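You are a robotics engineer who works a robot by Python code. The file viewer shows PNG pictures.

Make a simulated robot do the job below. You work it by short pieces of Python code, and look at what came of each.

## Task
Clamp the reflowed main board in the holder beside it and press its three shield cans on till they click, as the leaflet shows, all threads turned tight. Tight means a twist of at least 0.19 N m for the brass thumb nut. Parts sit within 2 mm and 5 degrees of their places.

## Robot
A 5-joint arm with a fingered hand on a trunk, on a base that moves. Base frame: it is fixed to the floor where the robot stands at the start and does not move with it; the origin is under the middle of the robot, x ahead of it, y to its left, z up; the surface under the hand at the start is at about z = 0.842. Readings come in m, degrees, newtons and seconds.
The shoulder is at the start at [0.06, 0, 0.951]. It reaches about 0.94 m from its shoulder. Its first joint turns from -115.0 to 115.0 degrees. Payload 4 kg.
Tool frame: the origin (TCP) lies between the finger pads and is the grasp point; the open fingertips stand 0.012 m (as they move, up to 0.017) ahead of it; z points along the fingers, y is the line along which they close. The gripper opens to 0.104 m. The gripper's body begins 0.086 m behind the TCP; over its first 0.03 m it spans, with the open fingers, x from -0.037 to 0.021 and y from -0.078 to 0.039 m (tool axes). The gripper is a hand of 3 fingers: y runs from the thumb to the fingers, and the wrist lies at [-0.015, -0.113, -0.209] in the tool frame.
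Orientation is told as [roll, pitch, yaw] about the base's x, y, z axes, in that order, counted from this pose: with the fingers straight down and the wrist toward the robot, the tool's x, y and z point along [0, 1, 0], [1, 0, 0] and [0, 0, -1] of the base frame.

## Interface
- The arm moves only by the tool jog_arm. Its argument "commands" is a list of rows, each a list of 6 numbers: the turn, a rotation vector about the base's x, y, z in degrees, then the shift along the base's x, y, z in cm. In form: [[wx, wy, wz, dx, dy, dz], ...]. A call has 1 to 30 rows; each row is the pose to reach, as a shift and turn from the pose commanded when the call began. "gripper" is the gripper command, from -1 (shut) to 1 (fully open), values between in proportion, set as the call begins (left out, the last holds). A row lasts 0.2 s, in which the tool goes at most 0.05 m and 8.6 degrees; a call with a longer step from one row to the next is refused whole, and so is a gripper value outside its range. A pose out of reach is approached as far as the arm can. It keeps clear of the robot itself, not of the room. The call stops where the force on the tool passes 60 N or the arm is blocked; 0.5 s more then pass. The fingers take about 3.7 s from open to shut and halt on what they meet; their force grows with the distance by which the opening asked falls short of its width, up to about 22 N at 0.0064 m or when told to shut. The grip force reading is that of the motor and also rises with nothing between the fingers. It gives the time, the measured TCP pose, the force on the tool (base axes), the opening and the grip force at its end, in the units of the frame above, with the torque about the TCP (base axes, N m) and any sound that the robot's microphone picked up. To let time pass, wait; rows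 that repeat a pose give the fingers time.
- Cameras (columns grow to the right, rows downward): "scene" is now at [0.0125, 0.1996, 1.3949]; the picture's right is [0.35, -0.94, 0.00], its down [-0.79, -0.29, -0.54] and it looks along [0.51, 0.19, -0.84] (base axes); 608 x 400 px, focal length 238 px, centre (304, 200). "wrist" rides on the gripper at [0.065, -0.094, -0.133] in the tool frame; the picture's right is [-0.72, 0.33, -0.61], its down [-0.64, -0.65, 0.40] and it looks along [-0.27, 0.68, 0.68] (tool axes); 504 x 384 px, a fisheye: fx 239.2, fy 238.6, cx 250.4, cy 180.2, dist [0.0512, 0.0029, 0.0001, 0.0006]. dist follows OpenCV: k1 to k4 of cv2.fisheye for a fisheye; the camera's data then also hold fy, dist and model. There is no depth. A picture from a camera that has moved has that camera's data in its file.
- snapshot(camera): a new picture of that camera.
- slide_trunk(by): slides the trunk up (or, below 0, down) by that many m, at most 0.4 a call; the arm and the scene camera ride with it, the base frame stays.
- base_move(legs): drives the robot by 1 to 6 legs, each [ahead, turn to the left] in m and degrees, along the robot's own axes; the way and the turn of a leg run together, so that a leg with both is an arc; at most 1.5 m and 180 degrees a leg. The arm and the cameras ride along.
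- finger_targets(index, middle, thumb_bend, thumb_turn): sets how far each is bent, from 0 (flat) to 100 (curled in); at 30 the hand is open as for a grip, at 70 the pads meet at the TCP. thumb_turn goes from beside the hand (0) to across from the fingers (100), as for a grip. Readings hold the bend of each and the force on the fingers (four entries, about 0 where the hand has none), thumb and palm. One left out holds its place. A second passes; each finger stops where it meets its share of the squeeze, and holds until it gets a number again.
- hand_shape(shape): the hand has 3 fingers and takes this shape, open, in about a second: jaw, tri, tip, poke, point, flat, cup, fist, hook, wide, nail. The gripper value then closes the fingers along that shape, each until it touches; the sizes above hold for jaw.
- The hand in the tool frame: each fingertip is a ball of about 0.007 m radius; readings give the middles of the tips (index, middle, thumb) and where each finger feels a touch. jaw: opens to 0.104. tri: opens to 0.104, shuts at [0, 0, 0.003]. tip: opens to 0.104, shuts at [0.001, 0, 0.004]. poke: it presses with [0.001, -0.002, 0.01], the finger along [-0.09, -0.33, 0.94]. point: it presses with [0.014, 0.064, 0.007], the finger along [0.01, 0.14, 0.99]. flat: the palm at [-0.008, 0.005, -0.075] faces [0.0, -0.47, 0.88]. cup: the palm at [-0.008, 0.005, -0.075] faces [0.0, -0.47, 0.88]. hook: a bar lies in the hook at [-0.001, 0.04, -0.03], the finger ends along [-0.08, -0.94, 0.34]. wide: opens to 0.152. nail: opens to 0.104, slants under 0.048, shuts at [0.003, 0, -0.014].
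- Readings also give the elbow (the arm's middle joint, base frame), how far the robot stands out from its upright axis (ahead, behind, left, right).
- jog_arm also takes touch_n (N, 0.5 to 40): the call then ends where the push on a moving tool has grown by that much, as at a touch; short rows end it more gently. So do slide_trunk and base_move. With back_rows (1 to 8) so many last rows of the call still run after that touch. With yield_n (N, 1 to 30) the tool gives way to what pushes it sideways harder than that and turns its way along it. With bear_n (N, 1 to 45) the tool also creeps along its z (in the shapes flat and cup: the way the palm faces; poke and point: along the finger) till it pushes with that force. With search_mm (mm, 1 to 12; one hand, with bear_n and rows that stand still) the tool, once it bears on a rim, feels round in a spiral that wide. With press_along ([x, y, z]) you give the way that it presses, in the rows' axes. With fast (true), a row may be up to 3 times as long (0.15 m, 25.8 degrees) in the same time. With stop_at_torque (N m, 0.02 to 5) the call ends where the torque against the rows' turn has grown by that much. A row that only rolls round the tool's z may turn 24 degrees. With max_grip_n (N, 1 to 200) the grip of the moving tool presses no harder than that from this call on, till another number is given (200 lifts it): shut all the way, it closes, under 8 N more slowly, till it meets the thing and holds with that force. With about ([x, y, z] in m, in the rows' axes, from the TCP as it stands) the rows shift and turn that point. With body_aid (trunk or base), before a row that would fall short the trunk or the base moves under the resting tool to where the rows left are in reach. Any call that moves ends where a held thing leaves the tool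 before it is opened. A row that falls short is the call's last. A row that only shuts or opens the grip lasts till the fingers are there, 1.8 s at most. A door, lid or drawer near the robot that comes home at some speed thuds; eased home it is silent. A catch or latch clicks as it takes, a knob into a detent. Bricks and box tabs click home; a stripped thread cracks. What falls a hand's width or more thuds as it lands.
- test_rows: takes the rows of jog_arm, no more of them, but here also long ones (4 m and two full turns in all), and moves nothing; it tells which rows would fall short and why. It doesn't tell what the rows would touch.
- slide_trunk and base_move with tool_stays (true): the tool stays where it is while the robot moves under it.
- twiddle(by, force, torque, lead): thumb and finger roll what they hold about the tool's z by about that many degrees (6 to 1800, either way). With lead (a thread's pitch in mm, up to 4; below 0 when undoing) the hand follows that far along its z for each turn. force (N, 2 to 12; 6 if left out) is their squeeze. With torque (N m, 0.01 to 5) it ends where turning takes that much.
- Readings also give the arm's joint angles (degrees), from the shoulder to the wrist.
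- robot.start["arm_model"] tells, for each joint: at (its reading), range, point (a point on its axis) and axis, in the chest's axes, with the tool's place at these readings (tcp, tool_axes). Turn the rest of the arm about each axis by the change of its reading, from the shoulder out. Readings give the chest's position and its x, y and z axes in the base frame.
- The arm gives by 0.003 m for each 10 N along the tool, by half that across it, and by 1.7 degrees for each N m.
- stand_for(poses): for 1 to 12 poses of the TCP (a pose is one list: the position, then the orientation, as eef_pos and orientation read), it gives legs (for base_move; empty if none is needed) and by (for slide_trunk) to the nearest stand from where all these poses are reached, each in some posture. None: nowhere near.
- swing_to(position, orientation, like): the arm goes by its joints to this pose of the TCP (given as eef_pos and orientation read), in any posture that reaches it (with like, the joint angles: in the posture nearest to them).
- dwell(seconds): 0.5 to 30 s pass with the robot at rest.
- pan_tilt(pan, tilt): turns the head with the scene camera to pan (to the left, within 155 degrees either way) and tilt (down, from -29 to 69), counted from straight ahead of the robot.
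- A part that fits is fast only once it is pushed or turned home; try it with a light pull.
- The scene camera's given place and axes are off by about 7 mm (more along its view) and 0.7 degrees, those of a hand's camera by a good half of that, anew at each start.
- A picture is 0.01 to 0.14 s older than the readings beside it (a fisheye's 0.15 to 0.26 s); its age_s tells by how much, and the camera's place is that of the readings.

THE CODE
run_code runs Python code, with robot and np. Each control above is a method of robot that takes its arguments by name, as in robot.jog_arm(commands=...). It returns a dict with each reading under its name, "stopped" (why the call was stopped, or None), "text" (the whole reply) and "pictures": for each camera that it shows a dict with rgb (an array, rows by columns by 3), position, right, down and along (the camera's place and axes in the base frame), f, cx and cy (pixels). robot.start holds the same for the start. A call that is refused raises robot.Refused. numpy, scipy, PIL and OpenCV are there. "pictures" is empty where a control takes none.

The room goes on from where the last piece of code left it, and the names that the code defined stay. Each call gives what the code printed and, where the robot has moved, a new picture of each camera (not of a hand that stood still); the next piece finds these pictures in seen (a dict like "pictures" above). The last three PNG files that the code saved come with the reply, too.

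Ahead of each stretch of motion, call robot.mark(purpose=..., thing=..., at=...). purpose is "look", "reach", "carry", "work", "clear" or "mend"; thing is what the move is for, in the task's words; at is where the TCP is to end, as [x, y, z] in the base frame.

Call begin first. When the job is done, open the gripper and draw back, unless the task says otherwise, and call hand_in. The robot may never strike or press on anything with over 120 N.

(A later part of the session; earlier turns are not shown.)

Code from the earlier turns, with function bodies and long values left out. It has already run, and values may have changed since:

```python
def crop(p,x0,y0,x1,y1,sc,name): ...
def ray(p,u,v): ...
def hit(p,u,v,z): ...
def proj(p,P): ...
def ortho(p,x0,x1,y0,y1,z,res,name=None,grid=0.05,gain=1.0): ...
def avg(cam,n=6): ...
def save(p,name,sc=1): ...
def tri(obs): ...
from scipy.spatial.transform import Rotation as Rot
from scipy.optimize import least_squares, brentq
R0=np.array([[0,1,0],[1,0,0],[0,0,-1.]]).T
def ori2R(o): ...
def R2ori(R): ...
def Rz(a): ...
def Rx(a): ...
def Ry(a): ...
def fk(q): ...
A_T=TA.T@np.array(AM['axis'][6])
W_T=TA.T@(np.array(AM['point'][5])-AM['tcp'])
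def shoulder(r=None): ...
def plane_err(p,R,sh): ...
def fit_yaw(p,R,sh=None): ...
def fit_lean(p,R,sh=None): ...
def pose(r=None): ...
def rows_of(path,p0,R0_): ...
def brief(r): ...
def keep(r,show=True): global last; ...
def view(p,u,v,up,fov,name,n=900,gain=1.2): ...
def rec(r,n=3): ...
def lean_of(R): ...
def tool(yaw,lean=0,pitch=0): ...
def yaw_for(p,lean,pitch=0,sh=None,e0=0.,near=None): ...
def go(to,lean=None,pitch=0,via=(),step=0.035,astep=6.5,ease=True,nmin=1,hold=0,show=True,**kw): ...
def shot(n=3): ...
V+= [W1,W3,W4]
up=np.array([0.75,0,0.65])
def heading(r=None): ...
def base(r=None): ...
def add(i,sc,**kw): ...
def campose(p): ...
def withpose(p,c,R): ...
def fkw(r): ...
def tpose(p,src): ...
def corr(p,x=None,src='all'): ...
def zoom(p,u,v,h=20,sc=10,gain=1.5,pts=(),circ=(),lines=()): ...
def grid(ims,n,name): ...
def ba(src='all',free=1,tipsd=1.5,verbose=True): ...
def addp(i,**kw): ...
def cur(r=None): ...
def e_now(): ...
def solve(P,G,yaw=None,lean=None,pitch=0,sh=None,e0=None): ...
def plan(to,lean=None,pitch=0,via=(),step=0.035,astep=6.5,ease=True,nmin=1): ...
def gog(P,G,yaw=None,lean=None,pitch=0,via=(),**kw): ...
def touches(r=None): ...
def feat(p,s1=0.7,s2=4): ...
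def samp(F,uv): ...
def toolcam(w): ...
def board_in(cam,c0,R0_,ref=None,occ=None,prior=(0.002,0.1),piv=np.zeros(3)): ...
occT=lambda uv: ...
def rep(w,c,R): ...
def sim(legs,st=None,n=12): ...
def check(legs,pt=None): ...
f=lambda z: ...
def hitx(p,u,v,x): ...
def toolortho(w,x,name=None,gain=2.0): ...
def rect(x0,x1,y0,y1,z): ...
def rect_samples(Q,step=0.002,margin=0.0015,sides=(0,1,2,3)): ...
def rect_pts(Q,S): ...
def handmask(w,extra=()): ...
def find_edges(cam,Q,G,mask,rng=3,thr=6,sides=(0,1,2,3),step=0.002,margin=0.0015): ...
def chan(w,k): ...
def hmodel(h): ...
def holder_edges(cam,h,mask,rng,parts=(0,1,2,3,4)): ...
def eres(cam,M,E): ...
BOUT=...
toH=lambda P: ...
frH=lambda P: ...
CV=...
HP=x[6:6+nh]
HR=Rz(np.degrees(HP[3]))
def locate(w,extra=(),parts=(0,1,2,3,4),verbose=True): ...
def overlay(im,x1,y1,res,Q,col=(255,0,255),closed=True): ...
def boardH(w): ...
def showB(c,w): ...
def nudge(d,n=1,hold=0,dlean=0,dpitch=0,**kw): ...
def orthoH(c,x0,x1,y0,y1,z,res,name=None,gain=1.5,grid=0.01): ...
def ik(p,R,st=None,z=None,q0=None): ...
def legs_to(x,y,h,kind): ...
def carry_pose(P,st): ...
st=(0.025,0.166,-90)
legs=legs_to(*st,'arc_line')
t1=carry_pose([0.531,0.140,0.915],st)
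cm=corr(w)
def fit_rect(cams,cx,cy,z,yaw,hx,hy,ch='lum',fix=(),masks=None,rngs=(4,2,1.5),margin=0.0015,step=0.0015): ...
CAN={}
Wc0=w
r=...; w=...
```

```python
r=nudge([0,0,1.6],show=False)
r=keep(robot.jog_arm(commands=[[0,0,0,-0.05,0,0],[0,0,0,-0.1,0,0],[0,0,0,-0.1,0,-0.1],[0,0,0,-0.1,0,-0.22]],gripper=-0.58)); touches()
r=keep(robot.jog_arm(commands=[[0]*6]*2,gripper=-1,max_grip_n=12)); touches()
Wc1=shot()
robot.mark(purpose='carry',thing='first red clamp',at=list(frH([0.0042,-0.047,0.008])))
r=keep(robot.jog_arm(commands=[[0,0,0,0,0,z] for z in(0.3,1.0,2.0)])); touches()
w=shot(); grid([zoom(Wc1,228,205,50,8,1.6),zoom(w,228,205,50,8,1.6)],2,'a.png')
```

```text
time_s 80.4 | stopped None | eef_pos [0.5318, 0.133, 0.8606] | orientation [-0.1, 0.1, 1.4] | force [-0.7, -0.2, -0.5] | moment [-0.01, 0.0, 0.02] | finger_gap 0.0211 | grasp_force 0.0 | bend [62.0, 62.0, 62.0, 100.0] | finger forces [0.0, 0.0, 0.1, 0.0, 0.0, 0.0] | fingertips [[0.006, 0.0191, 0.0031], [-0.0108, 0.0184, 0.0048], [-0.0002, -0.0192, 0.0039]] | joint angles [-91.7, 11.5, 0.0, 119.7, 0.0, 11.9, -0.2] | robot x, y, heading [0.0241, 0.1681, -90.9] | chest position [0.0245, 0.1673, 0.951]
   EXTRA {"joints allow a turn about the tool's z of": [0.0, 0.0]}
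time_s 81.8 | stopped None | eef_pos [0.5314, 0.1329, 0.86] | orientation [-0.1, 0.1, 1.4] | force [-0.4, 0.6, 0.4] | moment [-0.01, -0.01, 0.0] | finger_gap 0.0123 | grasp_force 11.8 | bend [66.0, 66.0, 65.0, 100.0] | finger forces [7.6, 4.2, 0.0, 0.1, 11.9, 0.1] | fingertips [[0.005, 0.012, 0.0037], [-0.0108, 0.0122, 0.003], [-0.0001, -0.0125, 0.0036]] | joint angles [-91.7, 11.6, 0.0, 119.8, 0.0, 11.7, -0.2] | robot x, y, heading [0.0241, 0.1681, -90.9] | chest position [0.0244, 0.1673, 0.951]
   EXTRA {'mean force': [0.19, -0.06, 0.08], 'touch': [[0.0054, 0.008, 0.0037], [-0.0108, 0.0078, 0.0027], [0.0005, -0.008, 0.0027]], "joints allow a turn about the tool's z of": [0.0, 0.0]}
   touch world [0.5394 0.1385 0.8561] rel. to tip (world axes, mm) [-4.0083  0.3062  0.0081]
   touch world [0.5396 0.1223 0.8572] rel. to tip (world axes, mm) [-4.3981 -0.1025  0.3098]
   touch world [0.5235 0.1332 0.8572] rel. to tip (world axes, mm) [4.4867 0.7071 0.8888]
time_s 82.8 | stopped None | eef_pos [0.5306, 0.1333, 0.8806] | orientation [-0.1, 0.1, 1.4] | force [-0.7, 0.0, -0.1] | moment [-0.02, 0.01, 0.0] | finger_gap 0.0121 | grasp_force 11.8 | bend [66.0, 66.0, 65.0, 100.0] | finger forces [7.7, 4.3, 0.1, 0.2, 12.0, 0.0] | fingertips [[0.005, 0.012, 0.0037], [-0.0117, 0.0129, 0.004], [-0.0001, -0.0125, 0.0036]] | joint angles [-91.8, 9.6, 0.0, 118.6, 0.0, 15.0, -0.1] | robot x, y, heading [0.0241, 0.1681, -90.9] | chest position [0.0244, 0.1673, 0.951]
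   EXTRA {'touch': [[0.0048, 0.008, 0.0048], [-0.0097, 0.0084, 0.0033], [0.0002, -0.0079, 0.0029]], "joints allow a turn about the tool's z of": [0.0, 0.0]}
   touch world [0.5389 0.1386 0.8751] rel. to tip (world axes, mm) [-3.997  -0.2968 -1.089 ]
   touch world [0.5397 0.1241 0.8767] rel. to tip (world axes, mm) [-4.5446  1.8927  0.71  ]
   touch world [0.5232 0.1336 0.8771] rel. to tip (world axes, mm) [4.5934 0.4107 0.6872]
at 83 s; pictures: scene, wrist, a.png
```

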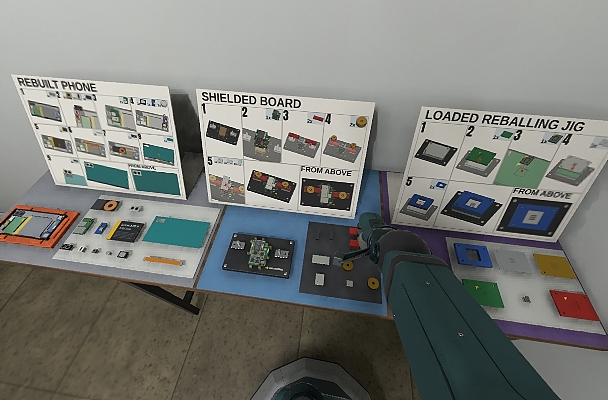

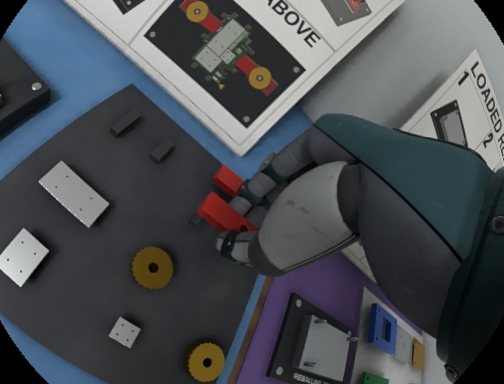

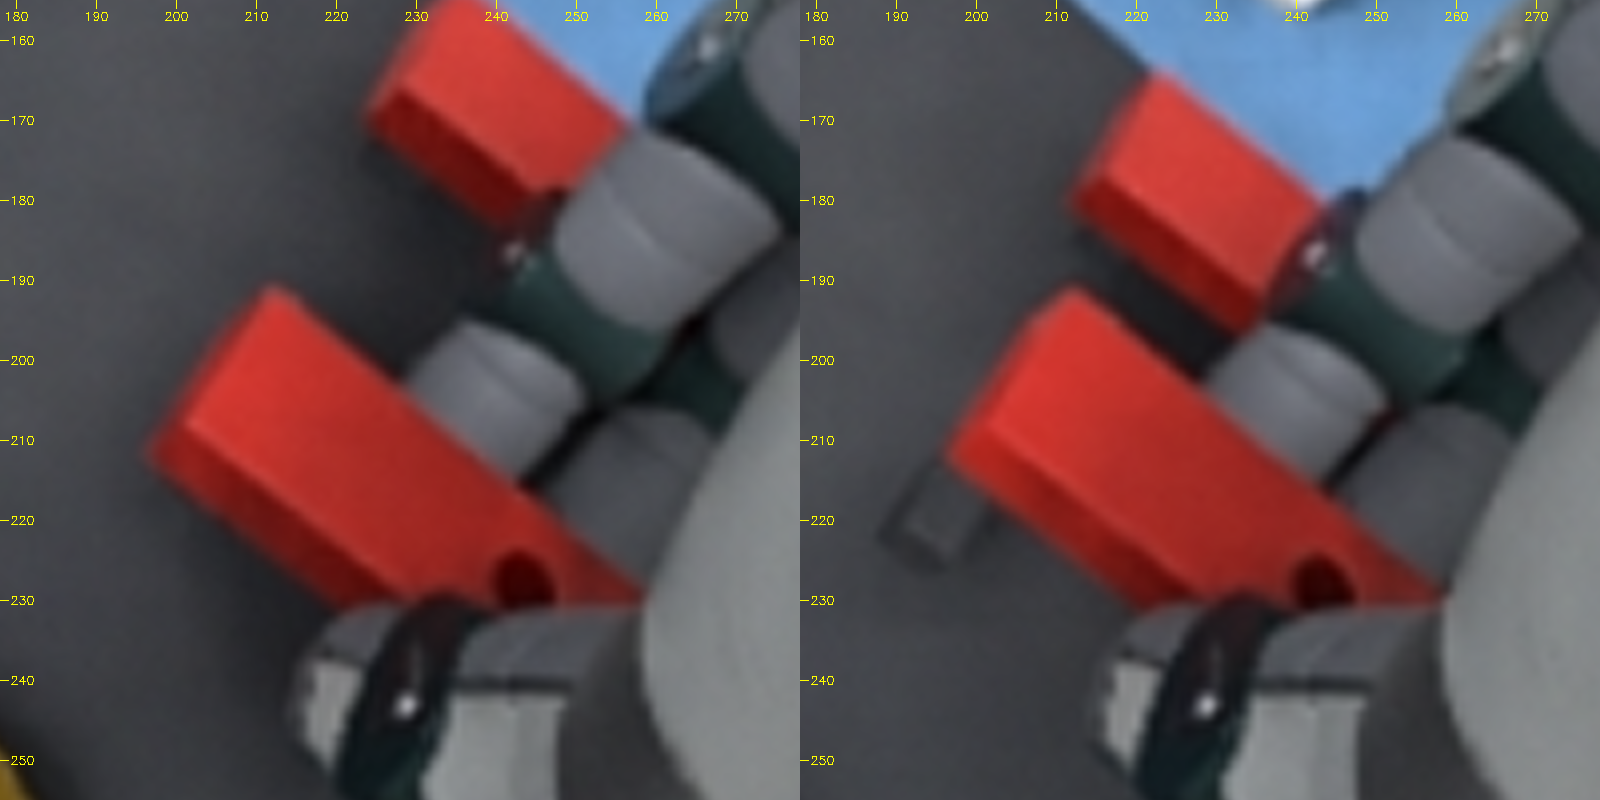

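```python
def hity(p,u,v,y):
    d=ray(p,u,v); o=np.array(p['position']); return o+d*(y-o[1])/d[1]
tc=toolcam(w)
print(hity(tc,212.3,190.3,0.008),hity(tc,201,208.2,-0.008),hity(tc,196,212,-0.008),hity(tc,243.5,228.2,0),hity(tc,228.2,230,-0.008),hity(tc,258.5,229.5,0.008))
GH=hity(tc,243.5,228.2,0)
STR=np.array([0.0042,-0.0522,0.0227]); STL=np.array([0.0122,0.0521,0.0227])
def shoulder_y(P,G,yaw,lean,xs,pitch=0):
    R=tool(yaw,lean,pitch); t=np.array(P)-R@G; a=R@A_T; wv=t+R@W_T
    return wv[1]-(wv[0]-xs)*a[1]/a[0]
sh=shoulder(); ys=shoulder_y(frH(STR),GH,1.3,0,sh[0]); print(ys,sh)
dyb=ys-sh[1]
r=gog(frH(STR+[0,0,0.022])-[0.002,dyb,0],GH,lean=0,via=[[0.525,0.128,0.91]],step=0.02)
r=keep(robot.base_move(legs=[[-float(dyb),0]])); print(heading(),base())
def clampQ(G,sgn=1): return G+rect(-0.0195,0.033,-0.008,0.008,0)
def look_hole(G,ST):
    w=shot(); Q=clampQ(G); c,t,T=locate(w,[proj(toolcam(w),np.vstack([Q,Q+[0,0,0.008]])),proj(corr(w),frH([0,0,0.001])+BOUT@(HR@Rz(90)).T)],parts=(1,2,3,4))
    print('hole top - stud top (mm)',(toH(t+T@G)-ST)*1e3,'ypl',np.round(lean_of(T),2))
    grid([zoom(c,210,200,100,5,1.8,lines=[proj(c,Q) for Q in hmodel(HP)[3:]],pts=[proj(c,frH(ST)),proj(toolcam(w),G)])],1,'c.png'); return c,t,T
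c,t,T=look_hole(GH,STR)
```

```text
[ 0.028  0.008 -0.003] [ 0.0279 -0.008  -0.0024] [ 0.0277 -0.008   0.0051] [-0.0043  0.     -0.003 ] [ 0.0048 -0.008  -0.002 ] [-0.0163  0.008  -0.0018]
0.3078398793679548 [0.0238 0.1073 0.951 ]
time_s 84.1 | stopped None | eef_pos [0.4789, 0.1318, 0.9051] | orientation [-0.1, 0.0, 1.4] | force [0.0, -1.0, -0.2] | moment [0.0, -0.01, 0.04] | finger_gap 0.0121 | grasp_force 12.1 | bend [66.0, 66.0, 65.0, 100.0] | finger forces [7.7, 4.2, 0.0, 0.0, 11.8, 0.1] | fingertips [[0.005, 0.012, 0.0037], [-0.0117, 0.0129, 0.004], [-0.0001, -0.0125, 0.0036]] | joint angles [-91.8, -0.9, 0.0, 126.5, 0.0, 17.4, -0.1] | robot x, y, heading [0.0241, 0.1681, -90.9] | chest position [0.0245, 0.1673, 0.951]
   EXTRA {'touch': [[0.0053, 0.0086, 0.0039], [-0.0096, 0.0075, 0.0027], [-0.0002, -0.0078, 0.0036]], "joints allow a turn about the tool's z of": [0.0, 0.0]}
   G at [0.4791 0.1278 0.9084] yaw,pitch,lean [ 1.35  0.   -0.06]
time_s 85.9 | stopped None | eef_pos [0.4805, 0.3354, 0.9044] | orientation [-0.1, 0.1, 1.6] | force [1.1, 1.5, -0.5] | moment [-0.04, -0.01, -0.01] | finger_gap 0.012 | grasp_force 11.9 | bend [66.0, 66.0, 65.0, 100.0] | finger forces [7.7, 4.0, 0.1, 0.0, 11.7, 0.1] | fingertips [[0.005, 0.012, 0.0037], [-0.0117, 0.0129, 0.004], [0.0008, -0.0135, 0.0025]] | joint angles [-91.8, -0.8, 0.0, 126.4, 0.0, 17.6, -0.1] | robot x, y, heading [0.0286, 0.3714, -90.2] | chest position [0.0252, 0.369, 0.9514]
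   EXTRA {'touch': [[0.0044, 0.0074, 0.0041], [-0.0102, 0.0085, 0.0028], [-0.0001, -0.0079, 0.0035]]}
-90.35522928135659 [0.0252 0.369 ]
   locate n 160 med 0.049 tcp shift [ 0.633  -1.0638  0.4069]
hole top - stud top (mm) [-0.2559  1.161  21.3416] ypl [ 1.56  0.11 -0.11]
at 86 s; pictures: scene, wrist, c.png
```

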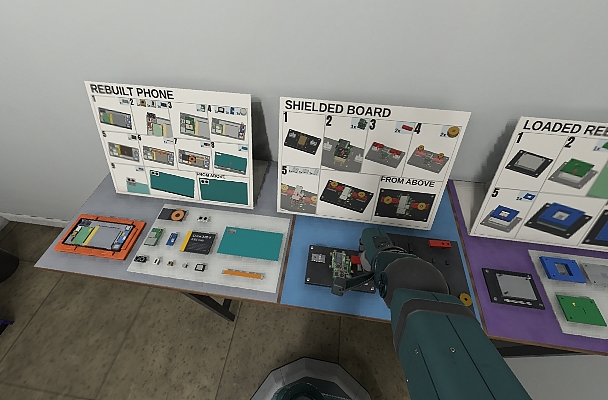

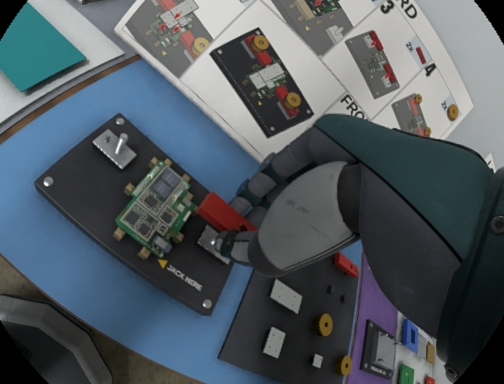

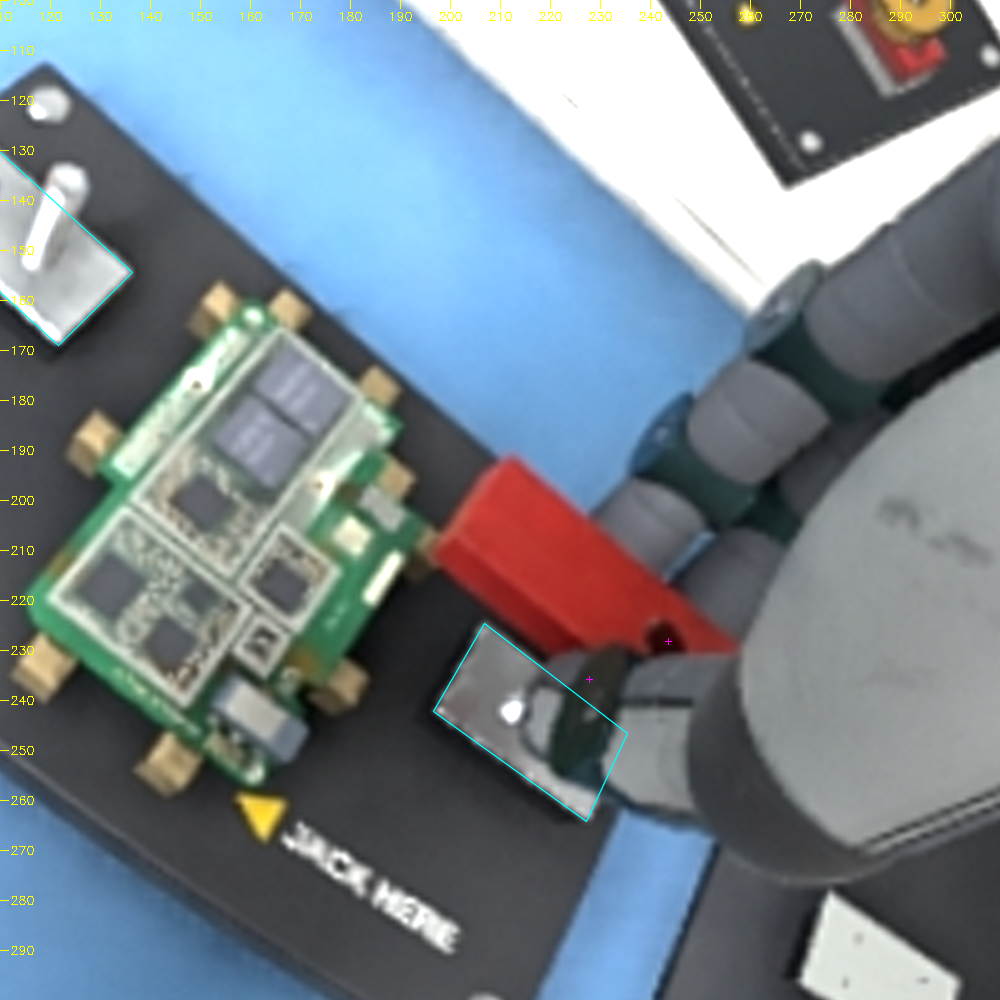

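```python
r=nudge([0.3,-1.3,-10.5],n=3,dlean=0.2,hold=1)
c,t,T=look_hole(GH,STR); w=V[-1]; tc=toolcam(w)
Q=clampQ(np.array([GH[0],0,-0.0026]))
grid([zoom(w,228,212,36,14,2.0,lines=[proj(tc,Q),proj(tc,Q+[0,0,0.008])],pts=[proj(tc,GH)])],1,'a.png')
```

```text
time_s 87.0 | stopped None | eef_pos [0.4813, 0.3338, 0.8951] | orientation [0.1, 0.2, 1.1] | force [0.9, -0.1, -0.5] | moment [0.01, -0.03, 0.0] | finger_gap 0.012 | grasp_force 12.4 | bend [66.0, 66.0, 65.0, 100.0] | finger forces [7.8, 4.1, 0.0, 0.0, 11.6, 0.0] | fingertips [[0.005, 0.012, 0.0037], [-0.0117, 0.0129, 0.004], [0.0008, -0.0135, 0.0025]] | joint angles [-91.6, 0.3, 0.0, 127.1, 0.0, 15.8, 0.2] | robot x, y, heading [0.0286, 0.3714, -90.2] | chest position [0.0251, 0.3686, 0.9514]
   EXTRA {'touch': [[0.0041, 0.008, 0.0042], [-0.0096, 0.0083, 0.0028], [-0.0003, -0.0081, 0.0034]], "joints allow a turn about the tool's z of": [0.0, 0.0]}
   locate n 157 med 0.048 tcp shift [ 0.1921  0.1822 -0.0716]
hole top - stud top (mm) [ 0.1761  0.6792 10.5807] ypl [1.12 0.2  0.13]
at 87 s; pictures: scene, wrist, c.png, a.png
```

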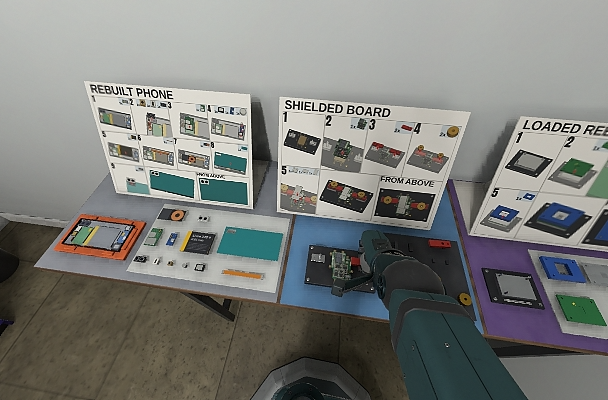

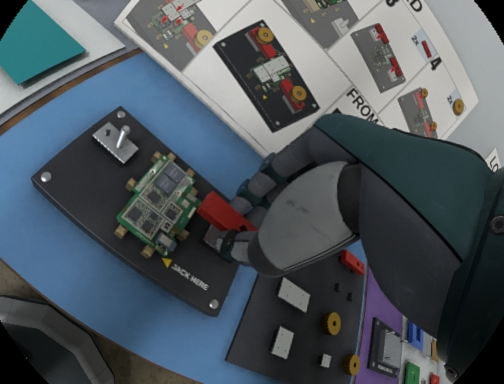

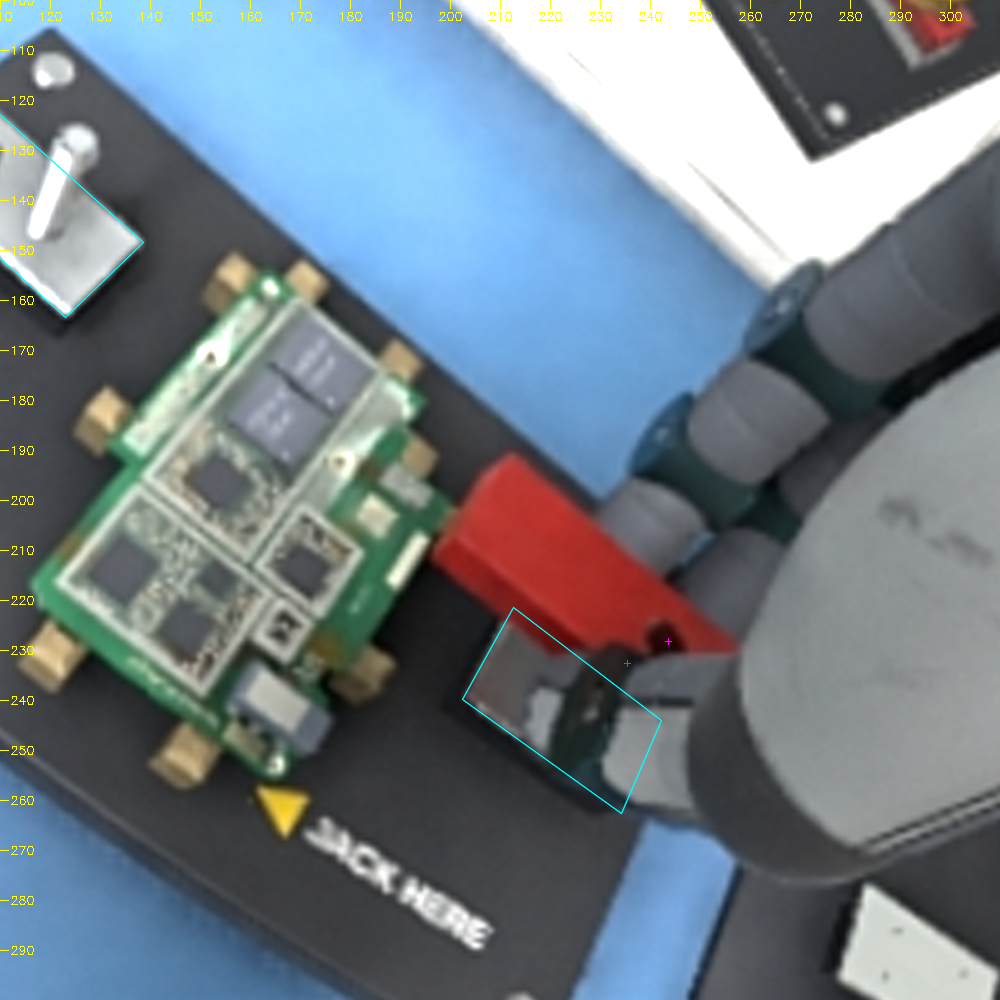

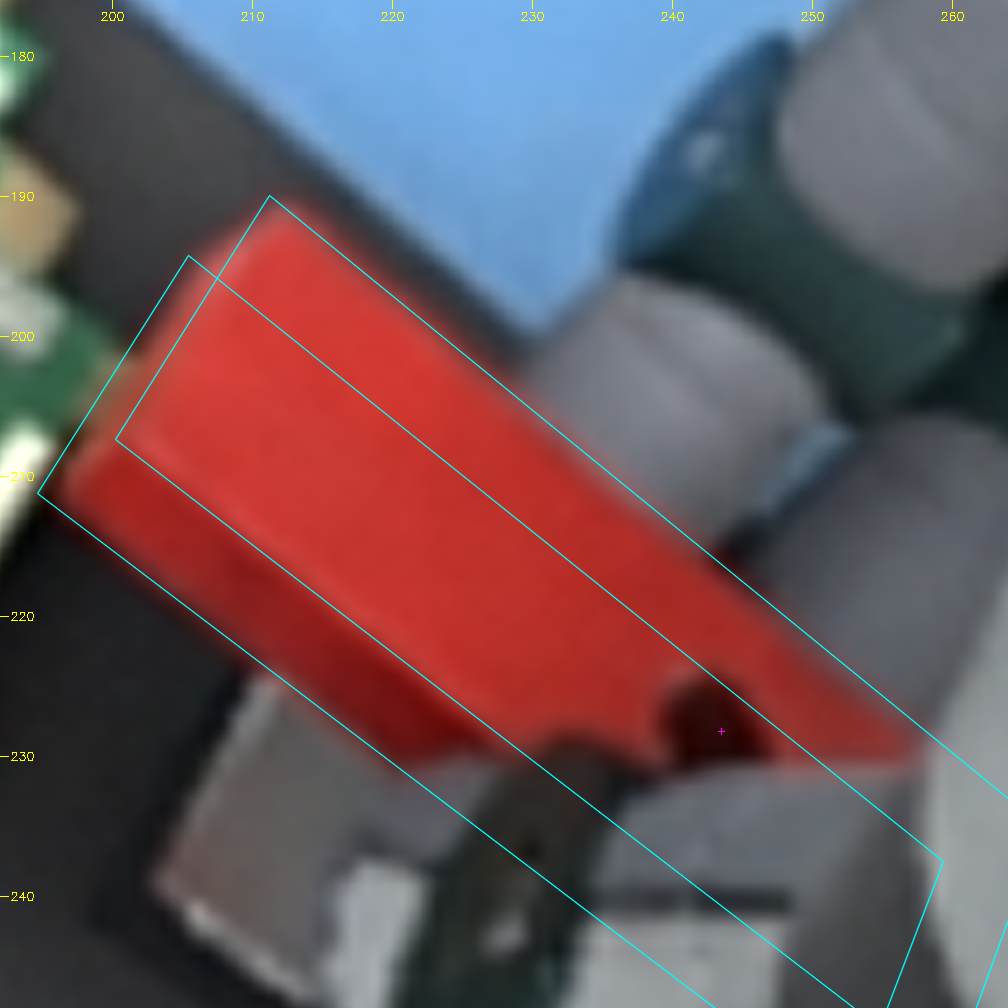

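```python
def down(dx,dy,dz,first=0.5,stepmm=3,**kw):
    n=int(np.ceil((dz-first)/stepmm)); rows=[[0,0,0,dx/10,dy/10,-float(z)/10] for z in np.linspace(first,dz,n+1)]
    return keep(robot.jog_arm(commands=rows,**kw))
r=down(-0.15,-0.7,24.3,touch_n=4)
c,t,T=look_hole(GH,STR)
```

```text
time_s 89.5 | stopped stopped in row 9: the force on the tool changed by as much as was asked; the commanded pose now lies on the row's line, as far along as the tool got | eef_pos [0.4821, 0.3318, 0.8735] | orientation [0.0, 0.2, 1.1] | force [1.7, -0.1, 1.1] | moment [-0.02, -0.01, 0.01] | finger_gap 0.012 | grasp_force 12.3 | bend [66.0, 66.0, 65.0, 100.0] | finger forces [7.7, 5.9, 0.0, 0.0, 10.9, 0.1] | fingertips [[0.005, 0.012, 0.0037], [-0.0117, 0.0129, 0.004], [0.0011, -0.0133, 0.003]] | joint angles [-91.5, 2.4, 0.0, 128.7, 0.0, 12.0, 0.0] | robot x, y, heading [0.0286, 0.3714, -90.2] | chest position [0.0253, 0.3686, 0.9513]
   EXTRA {'touch': [[0.0053, 0.0082, 0.0043], [-0.0102, 0.0082, 0.0049], [0.0002, -0.0078, 0.003]], "joints allow a turn about the tool's z of": [0.0, 0.0], 'stopped in row 9': "the force on the tool changed by as much as was asked; the commanded pose now lies on the row's line, as far along as the tool got"}
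   locate n 145 med 0.049 tcp shift [ 0.4143  0.6113 -1.0928]
hole top - stud top (mm) [  0.8708  -0.3778 -11.3882] ypl [1.13 0.14 0.06]
at 90 s; pictures: scene, wrist, c.png
```

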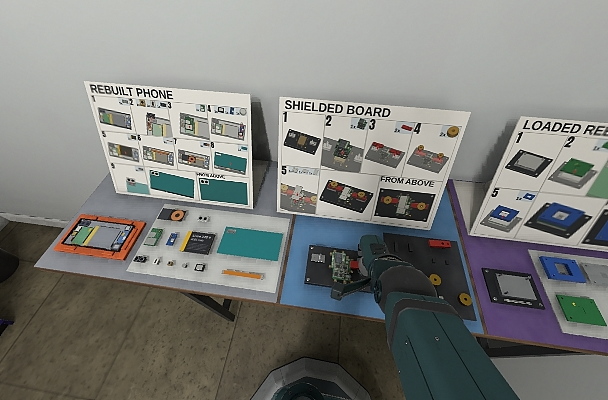

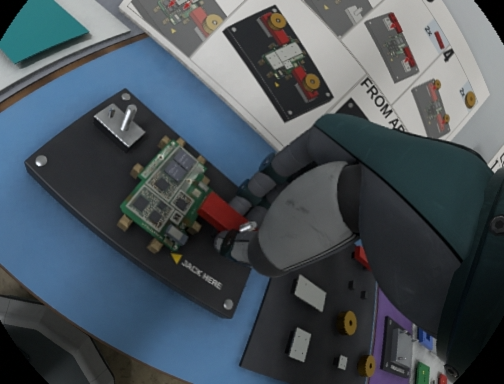

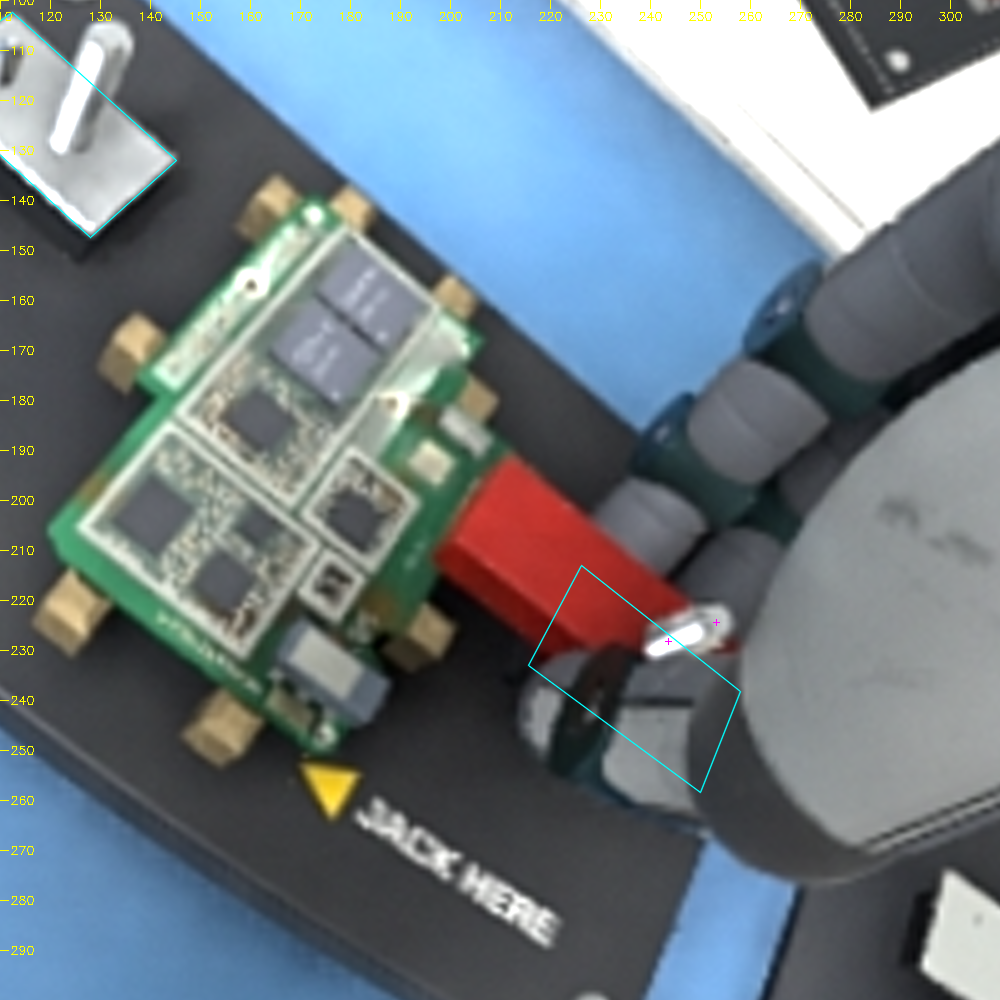

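```python
r=down(0.1,0,3.2,first=1.0,stepmm=1.2,touch_n=8)
c,t,T=look_hole(GH,STR); touches()
```

```text
time_s 90.3 | stopped None | eef_pos [0.4827, 0.3323, 0.8724] | orientation [0.0, 0.1, 1.1] | force [2.6, 0.6, 3.6] | moment [-0.04, -0.04, 0.02] | finger_gap 0.0121 | grasp_force 11.9 | bend [66.0, 66.0, 65.0, 100.0] | finger forces [8.6, 7.7, 0.0, 0.0, 11.4, 0.0] | fingertips [[0.005, 0.012, 0.0037], [-0.0101, 0.0118, 0.0031], [0.0008, -0.0126, 0.0025]] | joint angles [-91.5, 2.6, 0.0, 128.8, 0.0, 11.7, 0.0] | robot x, y, heading [0.0286, 0.3714, -90.2] | chest position [0.0251, 0.3686, 0.9514]
   EXTRA {'touch': [[0.005, 0.0077, 0.0038], [-0.0103, 0.0075, 0.005], [-0.0003, -0.0078, 0.0029]], "joints allow a turn about the tool's z of": [0.0, 0.0]}
   locate n 147 med 0.049 tcp shift [ 0.4961  0.1844 -0.5293]
hole top - stud top (mm) [  0.9456  -0.3151 -12.1928] ypl [1.13 0.1  0.03]
   touch world [0.489  0.338  0.8689] rel. to tip (world axes, mm) [-4.2993 -0.085  -0.0917]
   touch world [0.4891 0.3227 0.8677] rel. to tip (world axes, mm) [-4.2989 -0.2852 -1.8916]
   touch world [0.4737 0.3324 0.8698] rel. to tip (world axes, mm) [ 4.82   -1.005  -0.4092]
at 90 s; pictures: scene, wrist, c.png
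```

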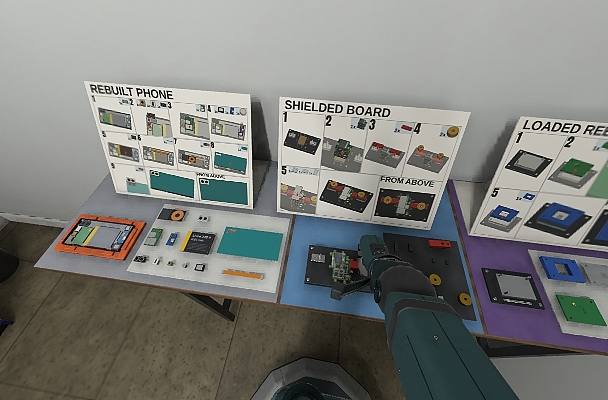

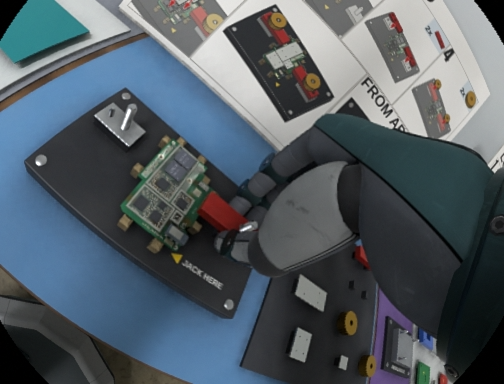

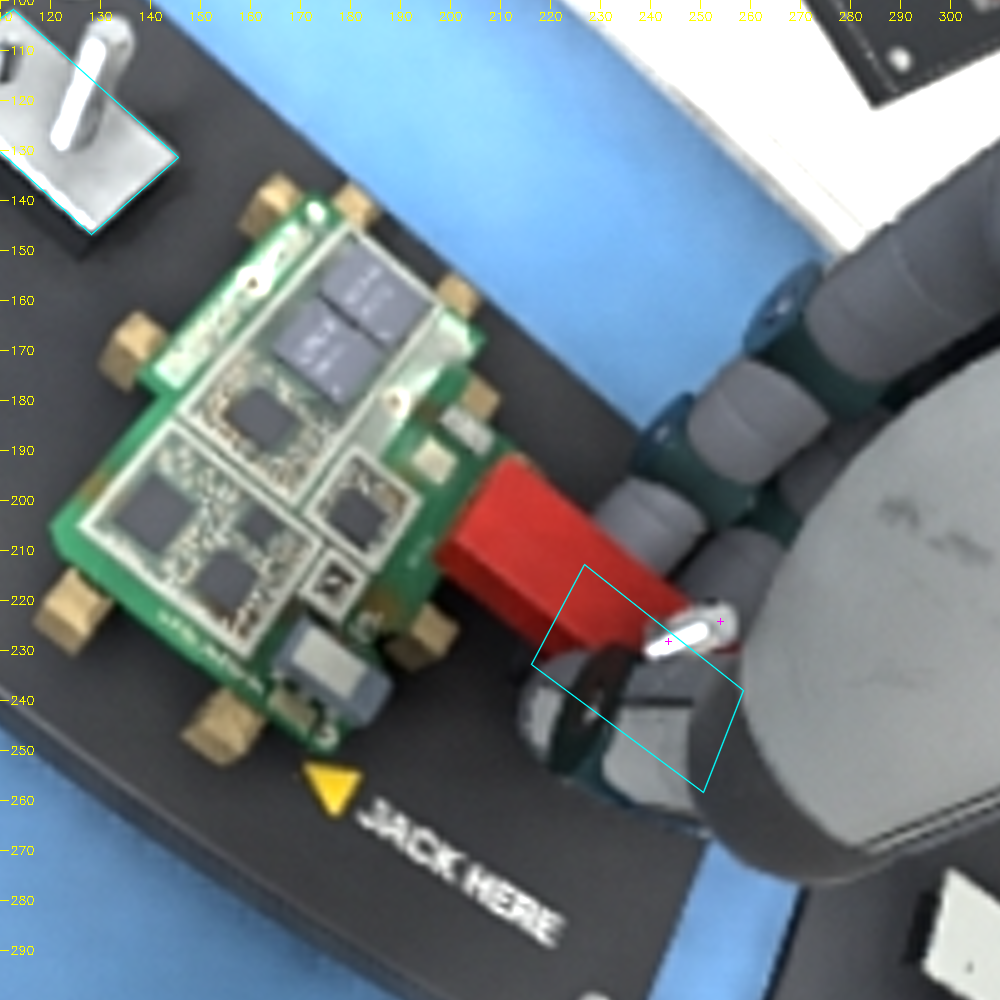

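```python
robot.mark(purpose='clear',thing='first red clamp',at=list(t+[0,0,0.04]))
r=keep(robot.jog_arm(commands=[[0,0,0,0,0,0.12]],gripper=-0.56),False)
p,R=cur(); r=go(p+[0.03,0,0.045],-3,0,via=[p+[0,0,0.03],p+[0,0,0.045]],step=0.015)
def lookH(w=None,extra=()):
    w=w or shot(); cw=corr(w)
    return locate(w,list(extra)+[proj(cw,frH([0,0,0.001])+BOUT@(HR@Rz(90)).T)]+[proj(cw,frH(np.vstack([rect(S[0]-.014,S[0]+.014,S[1]-.021,S[1]+.021,z) for z in(0,0.022)]))) for S in DONE],parts=(1,2,3,4))
DONE=[STR]; c,t,T=lookH()
im=orthoH(c,-0.04,0.04,-0.08,0.03,0.0087,0.0001); overlay(im,0.04,0.03,0.0001,rect(STR[0]-.008,STR[0]+.008,STR[1]-0.019,STR[1]+0.032,0)); grid([im],1,'a.png'); CB2=c
```

```text
time_s 92.6 | stopped None | eef_pos [0.5117, 0.3325, 0.9156] | orientation [-3.0, 0.0, 5.5] | force [-1.1, 0.2, -1.1] | moment [-0.03, -0.01, 0.0] | finger_gap 0.0207 | grasp_force 0.1 | bend [61.0, 62.0, 62.0, 100.0] | finger forces [0.0, 0.0, 0.0, 0.0, 0.1, 0.1] | fingertips [[0.0063, 0.0178, 0.0041], [-0.01, 0.0181, 0.004], [0.0003, -0.0192, 0.0028]] | joint angles [-91.8, 3.1, 0.0, 120.0, 0.0, 19.8, -4.9] | robot x, y, heading [0.0286, 0.3714, -90.2] | chest position [0.025, 0.3685, 0.9514]
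   EXTRA {"joints allow a turn about the tool's z of": [0.0, 0.0]}
   locate n 161 med 0.047 tcp shift [-0.3044  0.597  -0.5751]
at 93 s; pictures: scene, wrist, a.png
```

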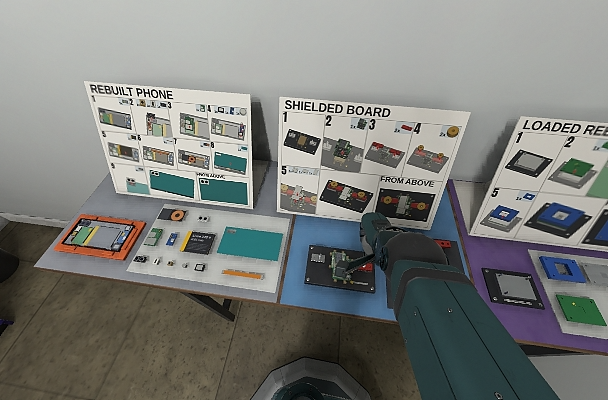

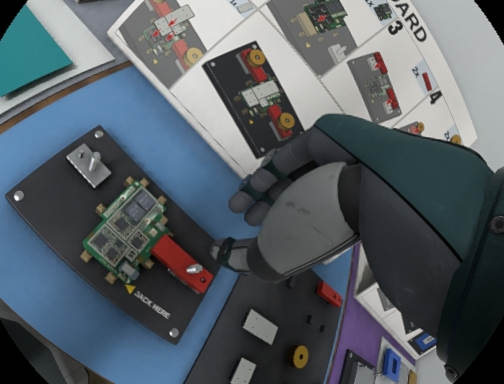

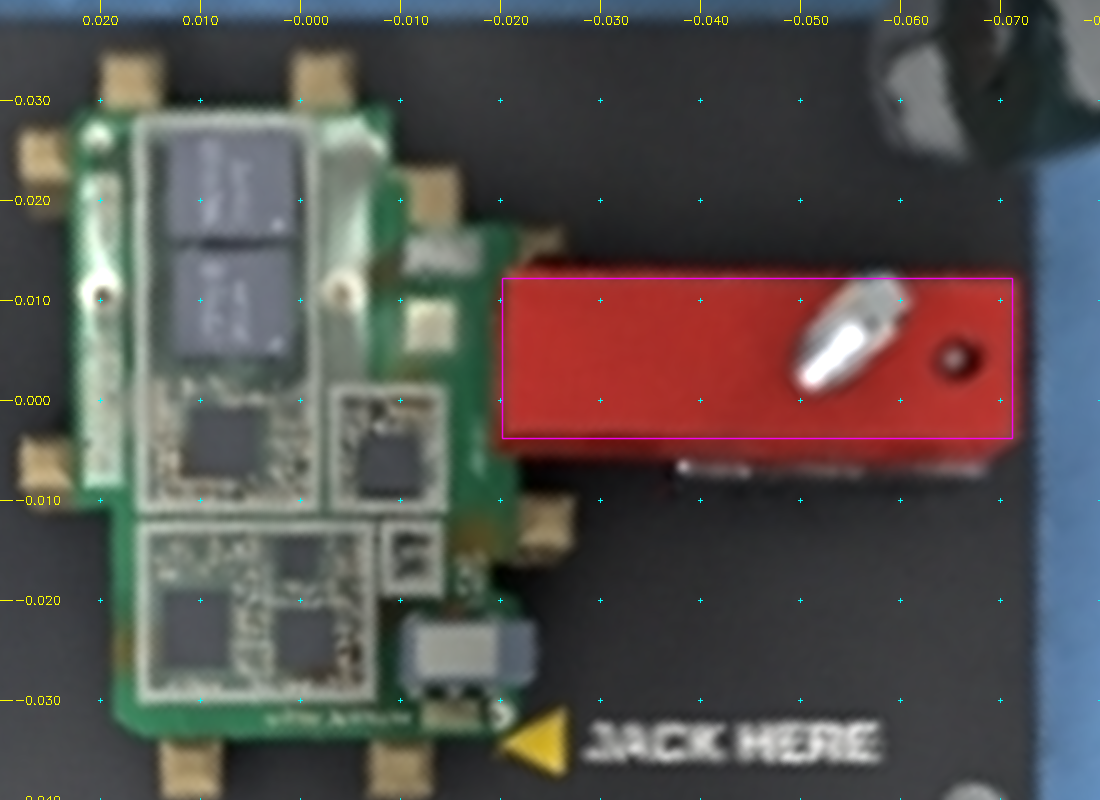

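```python
P2=np.array([0.5748,0.1340,0.8578]); GJ=np.array([0,0,0.0035])
sh=shoulder(); dyb=shoulder_y(P2,GJ,1.15,-6.3,sh[0])-sh[1]; print(dyb)
robot.mark(purpose='reach',thing='second red clamp',at=list(P2+[0,0,0.0035]))
r=keep(robot.base_move(legs=[[-float(dyb),0]]),False); print(heading(),base())
r=gog(P2+[0,0,0.02],GJ,yaw=1.15,via=[P2+[-0.01,0.01,0.05]],step=0.02,gripper=-0.5)
w=shot(); cw=corr(w); ortho(cw,0.55,0.60,0.10,0.18,0.8612,0.0001,'a.png',grid=0.01,gain=1.4)
```

```text
-0.11382185470347983
-90.32658240636775 [0.0258 0.256 ]
time_s 96.2 | stopped None | eef_pos [0.5742, 0.1348, 0.8821] | orientation [-6.2, -0.1, 0.9] | force [-1.1, 0.5, -0.3] | moment [0.02, 0.03, 0.06] | finger_gap 0.0243 | grasp_force 0.0 | bend [60.0, 60.0, 61.0, 100.0] | finger forces [0.0, 0.0, 0.1, 0.0, 0.0, 0.0] | fingertips [[0.0056, 0.0198, 0.0041], [-0.0112, 0.0199, 0.0041], [0.0002, -0.0207, 0.0026]] | joint angles [-83.1, 15.8, 0.0, 109.9, 0.0, 16.7, -10.3] | robot x, y, heading [0.0262, 0.2564, -90.5] | chest position [0.0258, 0.2565, 0.9514]
   EXTRA {"joints allow a turn about the tool's z of": [0.0, 0.0]}
   G at [0.5741 0.135  0.8782] yaw,pitch,lean [ 0.95 -0.13 -6.24]
at 96 s; pictures: scene, wrist, a.png
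```

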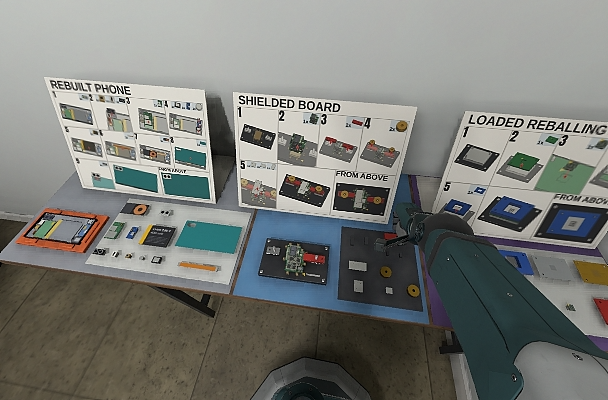

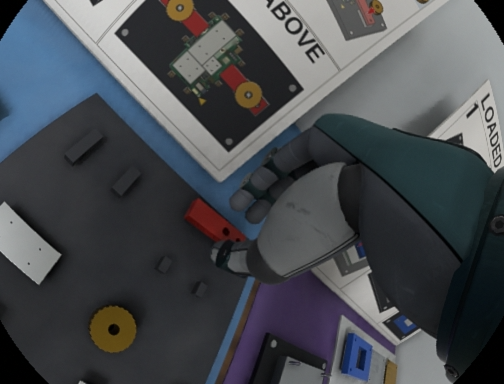

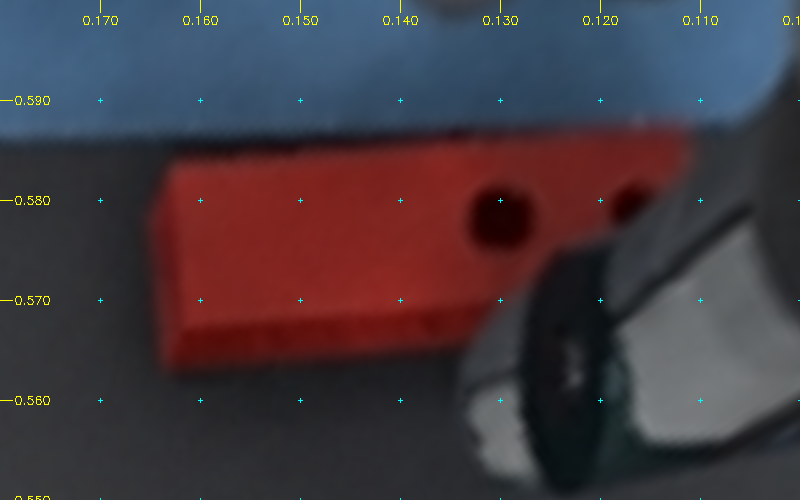

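```python
print('leaflet corner',hit(cw,222,182,0.846))
P2=np.array([0.5772,0.1340,0.8578])
r=gog(P2,GJ,lean=-6.3,via=[P2+[0,0,0.015]],step=0.008,touch_n=3); touches()
if not r['stopped']:
    r=keep(robot.jog_arm(commands=[[0]*6]*2,gripper=-1,max_grip_n=12)); touches()
    robot.mark(purpose='carry',thing='second red clamp',at=list(frH([0.0122,0.048,0.007])))
    r=keep(robot.jog_arm(commands=[[0,0,0,0,0,z] for z in(0.3,1.0,1.8)]))
w=shot(); grid([zoom(w,228,212,36,14,2.0)],1,'a.png')
def R_of(az,gam,rho):
    "arm plane at azimuth az, roll axis gam below the horizontal, wrist roll rho"
    return Rz(az)@Ry(gam-53)@R0@Rot.from_rotvec(A_T/np.linalg.norm(A_T)*np.radians(rho)).as_matrix()
def R_at(p,gam,rho,sh=None):
    sh=shoulder() if sh is None else sh; a0=np.degrees(np.arctan2(p[1]-sh[1],p[0]-sh[0]))
    def f(az):
        wv=p+R_of(az,gam,rho)@W_T-sh; return (Rz(-az)@wv)[1]
    return R_of(brentq(f,a0-25,a0+25),gam,rho)
def gam_rho(p,R,sh=None):
    sh=shoulder() if sh is None else sh; wv=p+R@W_T-sh; az=np.degrees(np.arctan2(wv[1],wv[0])); a=Rz(-az)@R@A_T
    gam=np.degrees(np.arctan2(-a[2],a[0])); return gam,np.degrees(Rot.from_matrix(R_of(az,gam,0).T@R).as_rotvec()@A_T)
def plan_j(to,gam,rho,via=(),astep=8.0,step=0.03,gmid=None):
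    p0,Rc=cur(); g0,r0=gam_rho(p0,Rc); C=[p0]+[np.array(v,float) for v in via]+[np.array(to,float)]
    def bez(t):
        P=C
        while len(P)>1: P=[a+(b-a)*t for a,b in zip(P[:-1],P[1:])]
        return P[0]
    for n in range(2,31):
        q=[]
        for t in np.linspace(0,1,n+1):
            e=0.7*t+0.3*t*t*(3-2*t); p=bez(e); q.append((p,R_at(p,g0+(gam-g0)*e,r0+(rho-r0)*e)))
        if all(np.linalg.norm(a[0]-b[0])<=step and np.degrees(Rot.from_matrix(a[1]@b[1].T).magnitude())<=astep for a,b in zip(q[:-1],q[1:])): break
    return [[float(v) for v in x] for x in rows_of(q[1:],*q[0])],q
print(gam_rho(*cur()))
```

```text
leaflet corner [0.6243 0.1481 0.846 ]
time_s 97.4 | stopped None | eef_pos [0.578, 0.1337, 0.8612] | orientation [-6.5, 0.3, 1.2] | force [-0.4, 0.5, -0.3] | moment [-0.02, -0.02, -0.02] | finger_gap 0.0243 | grasp_force 0.0 | bend [60.0, 60.0, 61.0, 100.0] | finger forces [0.0, 0.0, 0.0, 0.1, 0.0, 0.0] | fingertips [[0.0056, 0.0198, 0.0041], [-0.0112, 0.0199, 0.0041], [0.0002, -0.0207, 0.0026]] | joint angles [-83.1, 18.3, 0.0, 110.0, 0.0, 14.5, -10.7] | robot x, y, heading [0.0262, 0.2564, -90.5] | chest position [0.0258, 0.2564, 0.9514]
   EXTRA {"joints allow a turn about the tool's z of": [0.0, 0.0]}
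   G at [0.578  0.1339 0.8575] yaw,pitch,lean [ 1.26  0.3  -6.44]
time_s 98.8 | stopped None | eef_pos [0.5778, 0.1338, 0.8612] | orientation [-6.5, 0.3, 1.2] | force [-0.2, 0.4, 0.5] | moment [0.04, 0.02, -0.03] | finger_gap 0.0118 | grasp_force 13.0 | bend [66.0, 65.0, 65.0, 100.0] | finger forces [8.1, 3.4, 0.0, 0.1, 11.5, 0.0] | fingertips [[0.0057, 0.012, 0.0041], [-0.011, 0.0147, 0.0037], [0.0, -0.0138, 0.0031]] | joint angles [-83.1, 18.3, 0.0, 110.0, 0.0, 14.5, -10.6] | robot x, y, heading [0.0262, 0.2564, -90.5] | chest position [0.0258, 0.2565, 0.9514]
   EXTRA {'mean force': [0.09, -0.12, 0.15], 'touch': [[0.0058, 0.007, 0.0041], [-0.0109, 0.0081, 0.0039], [-0.0002, -0.0078, 0.0029]], "joints allow a turn about the tool's z of": [0.0, 0.0]}
   touch world [0.5848 0.1399 0.8563] rel. to tip (world axes, mm) [-5.001  -0.0067  0.0138]
   touch world [0.5863 0.1233 0.8583] rel. to tip (world axes, mm) [-6.6011 -0.063  -0.177 ]
   touch world [0.5702 0.1337 0.8582] rel. to tip (world axes, mm) [ 6.0034 -0.0491  0.1912]
time_s 99.8 | stopped None | eef_pos [0.5774, 0.1347, 0.8775] | orientation [-6.5, 0.3, 1.2] | force [-1.0, -0.5, 0.6] | moment [-0.02, 0.0, -0.02] | finger_gap 0.0118 | grasp_force 12.1 | bend [66.0, 65.0, 65.0, 100.0] | finger forces [8.3, 3.2, 0.0, 0.1, 11.5, 0.0] | fingertips [[0.0057, 0.012, 0.0041], [-0.011, 0.0147, 0.0037], [0.0, -0.0138, 0.0031]] | joint angles [-83.1, 16.7, 0.0, 109.0, 0.0, 17.1, -10.6] | robot x, y, heading [0.0262, 0.2564, -90.5] | chest position [0.0258, 0.2565, 0.9514]
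   EXTRA {'touch': [[0.0062, 0.0067, 0.0038], [-0.0111, 0.0073, 0.0044], [0.0002, -0.0087, 0.0029]], "joints allow a turn about the tool's z of": [0.0, 0.0]}
(np.float64(52.82018202759148), np.float64(-10.620062370237333))
at 100 s; pictures: scene, wrist, a.png
```

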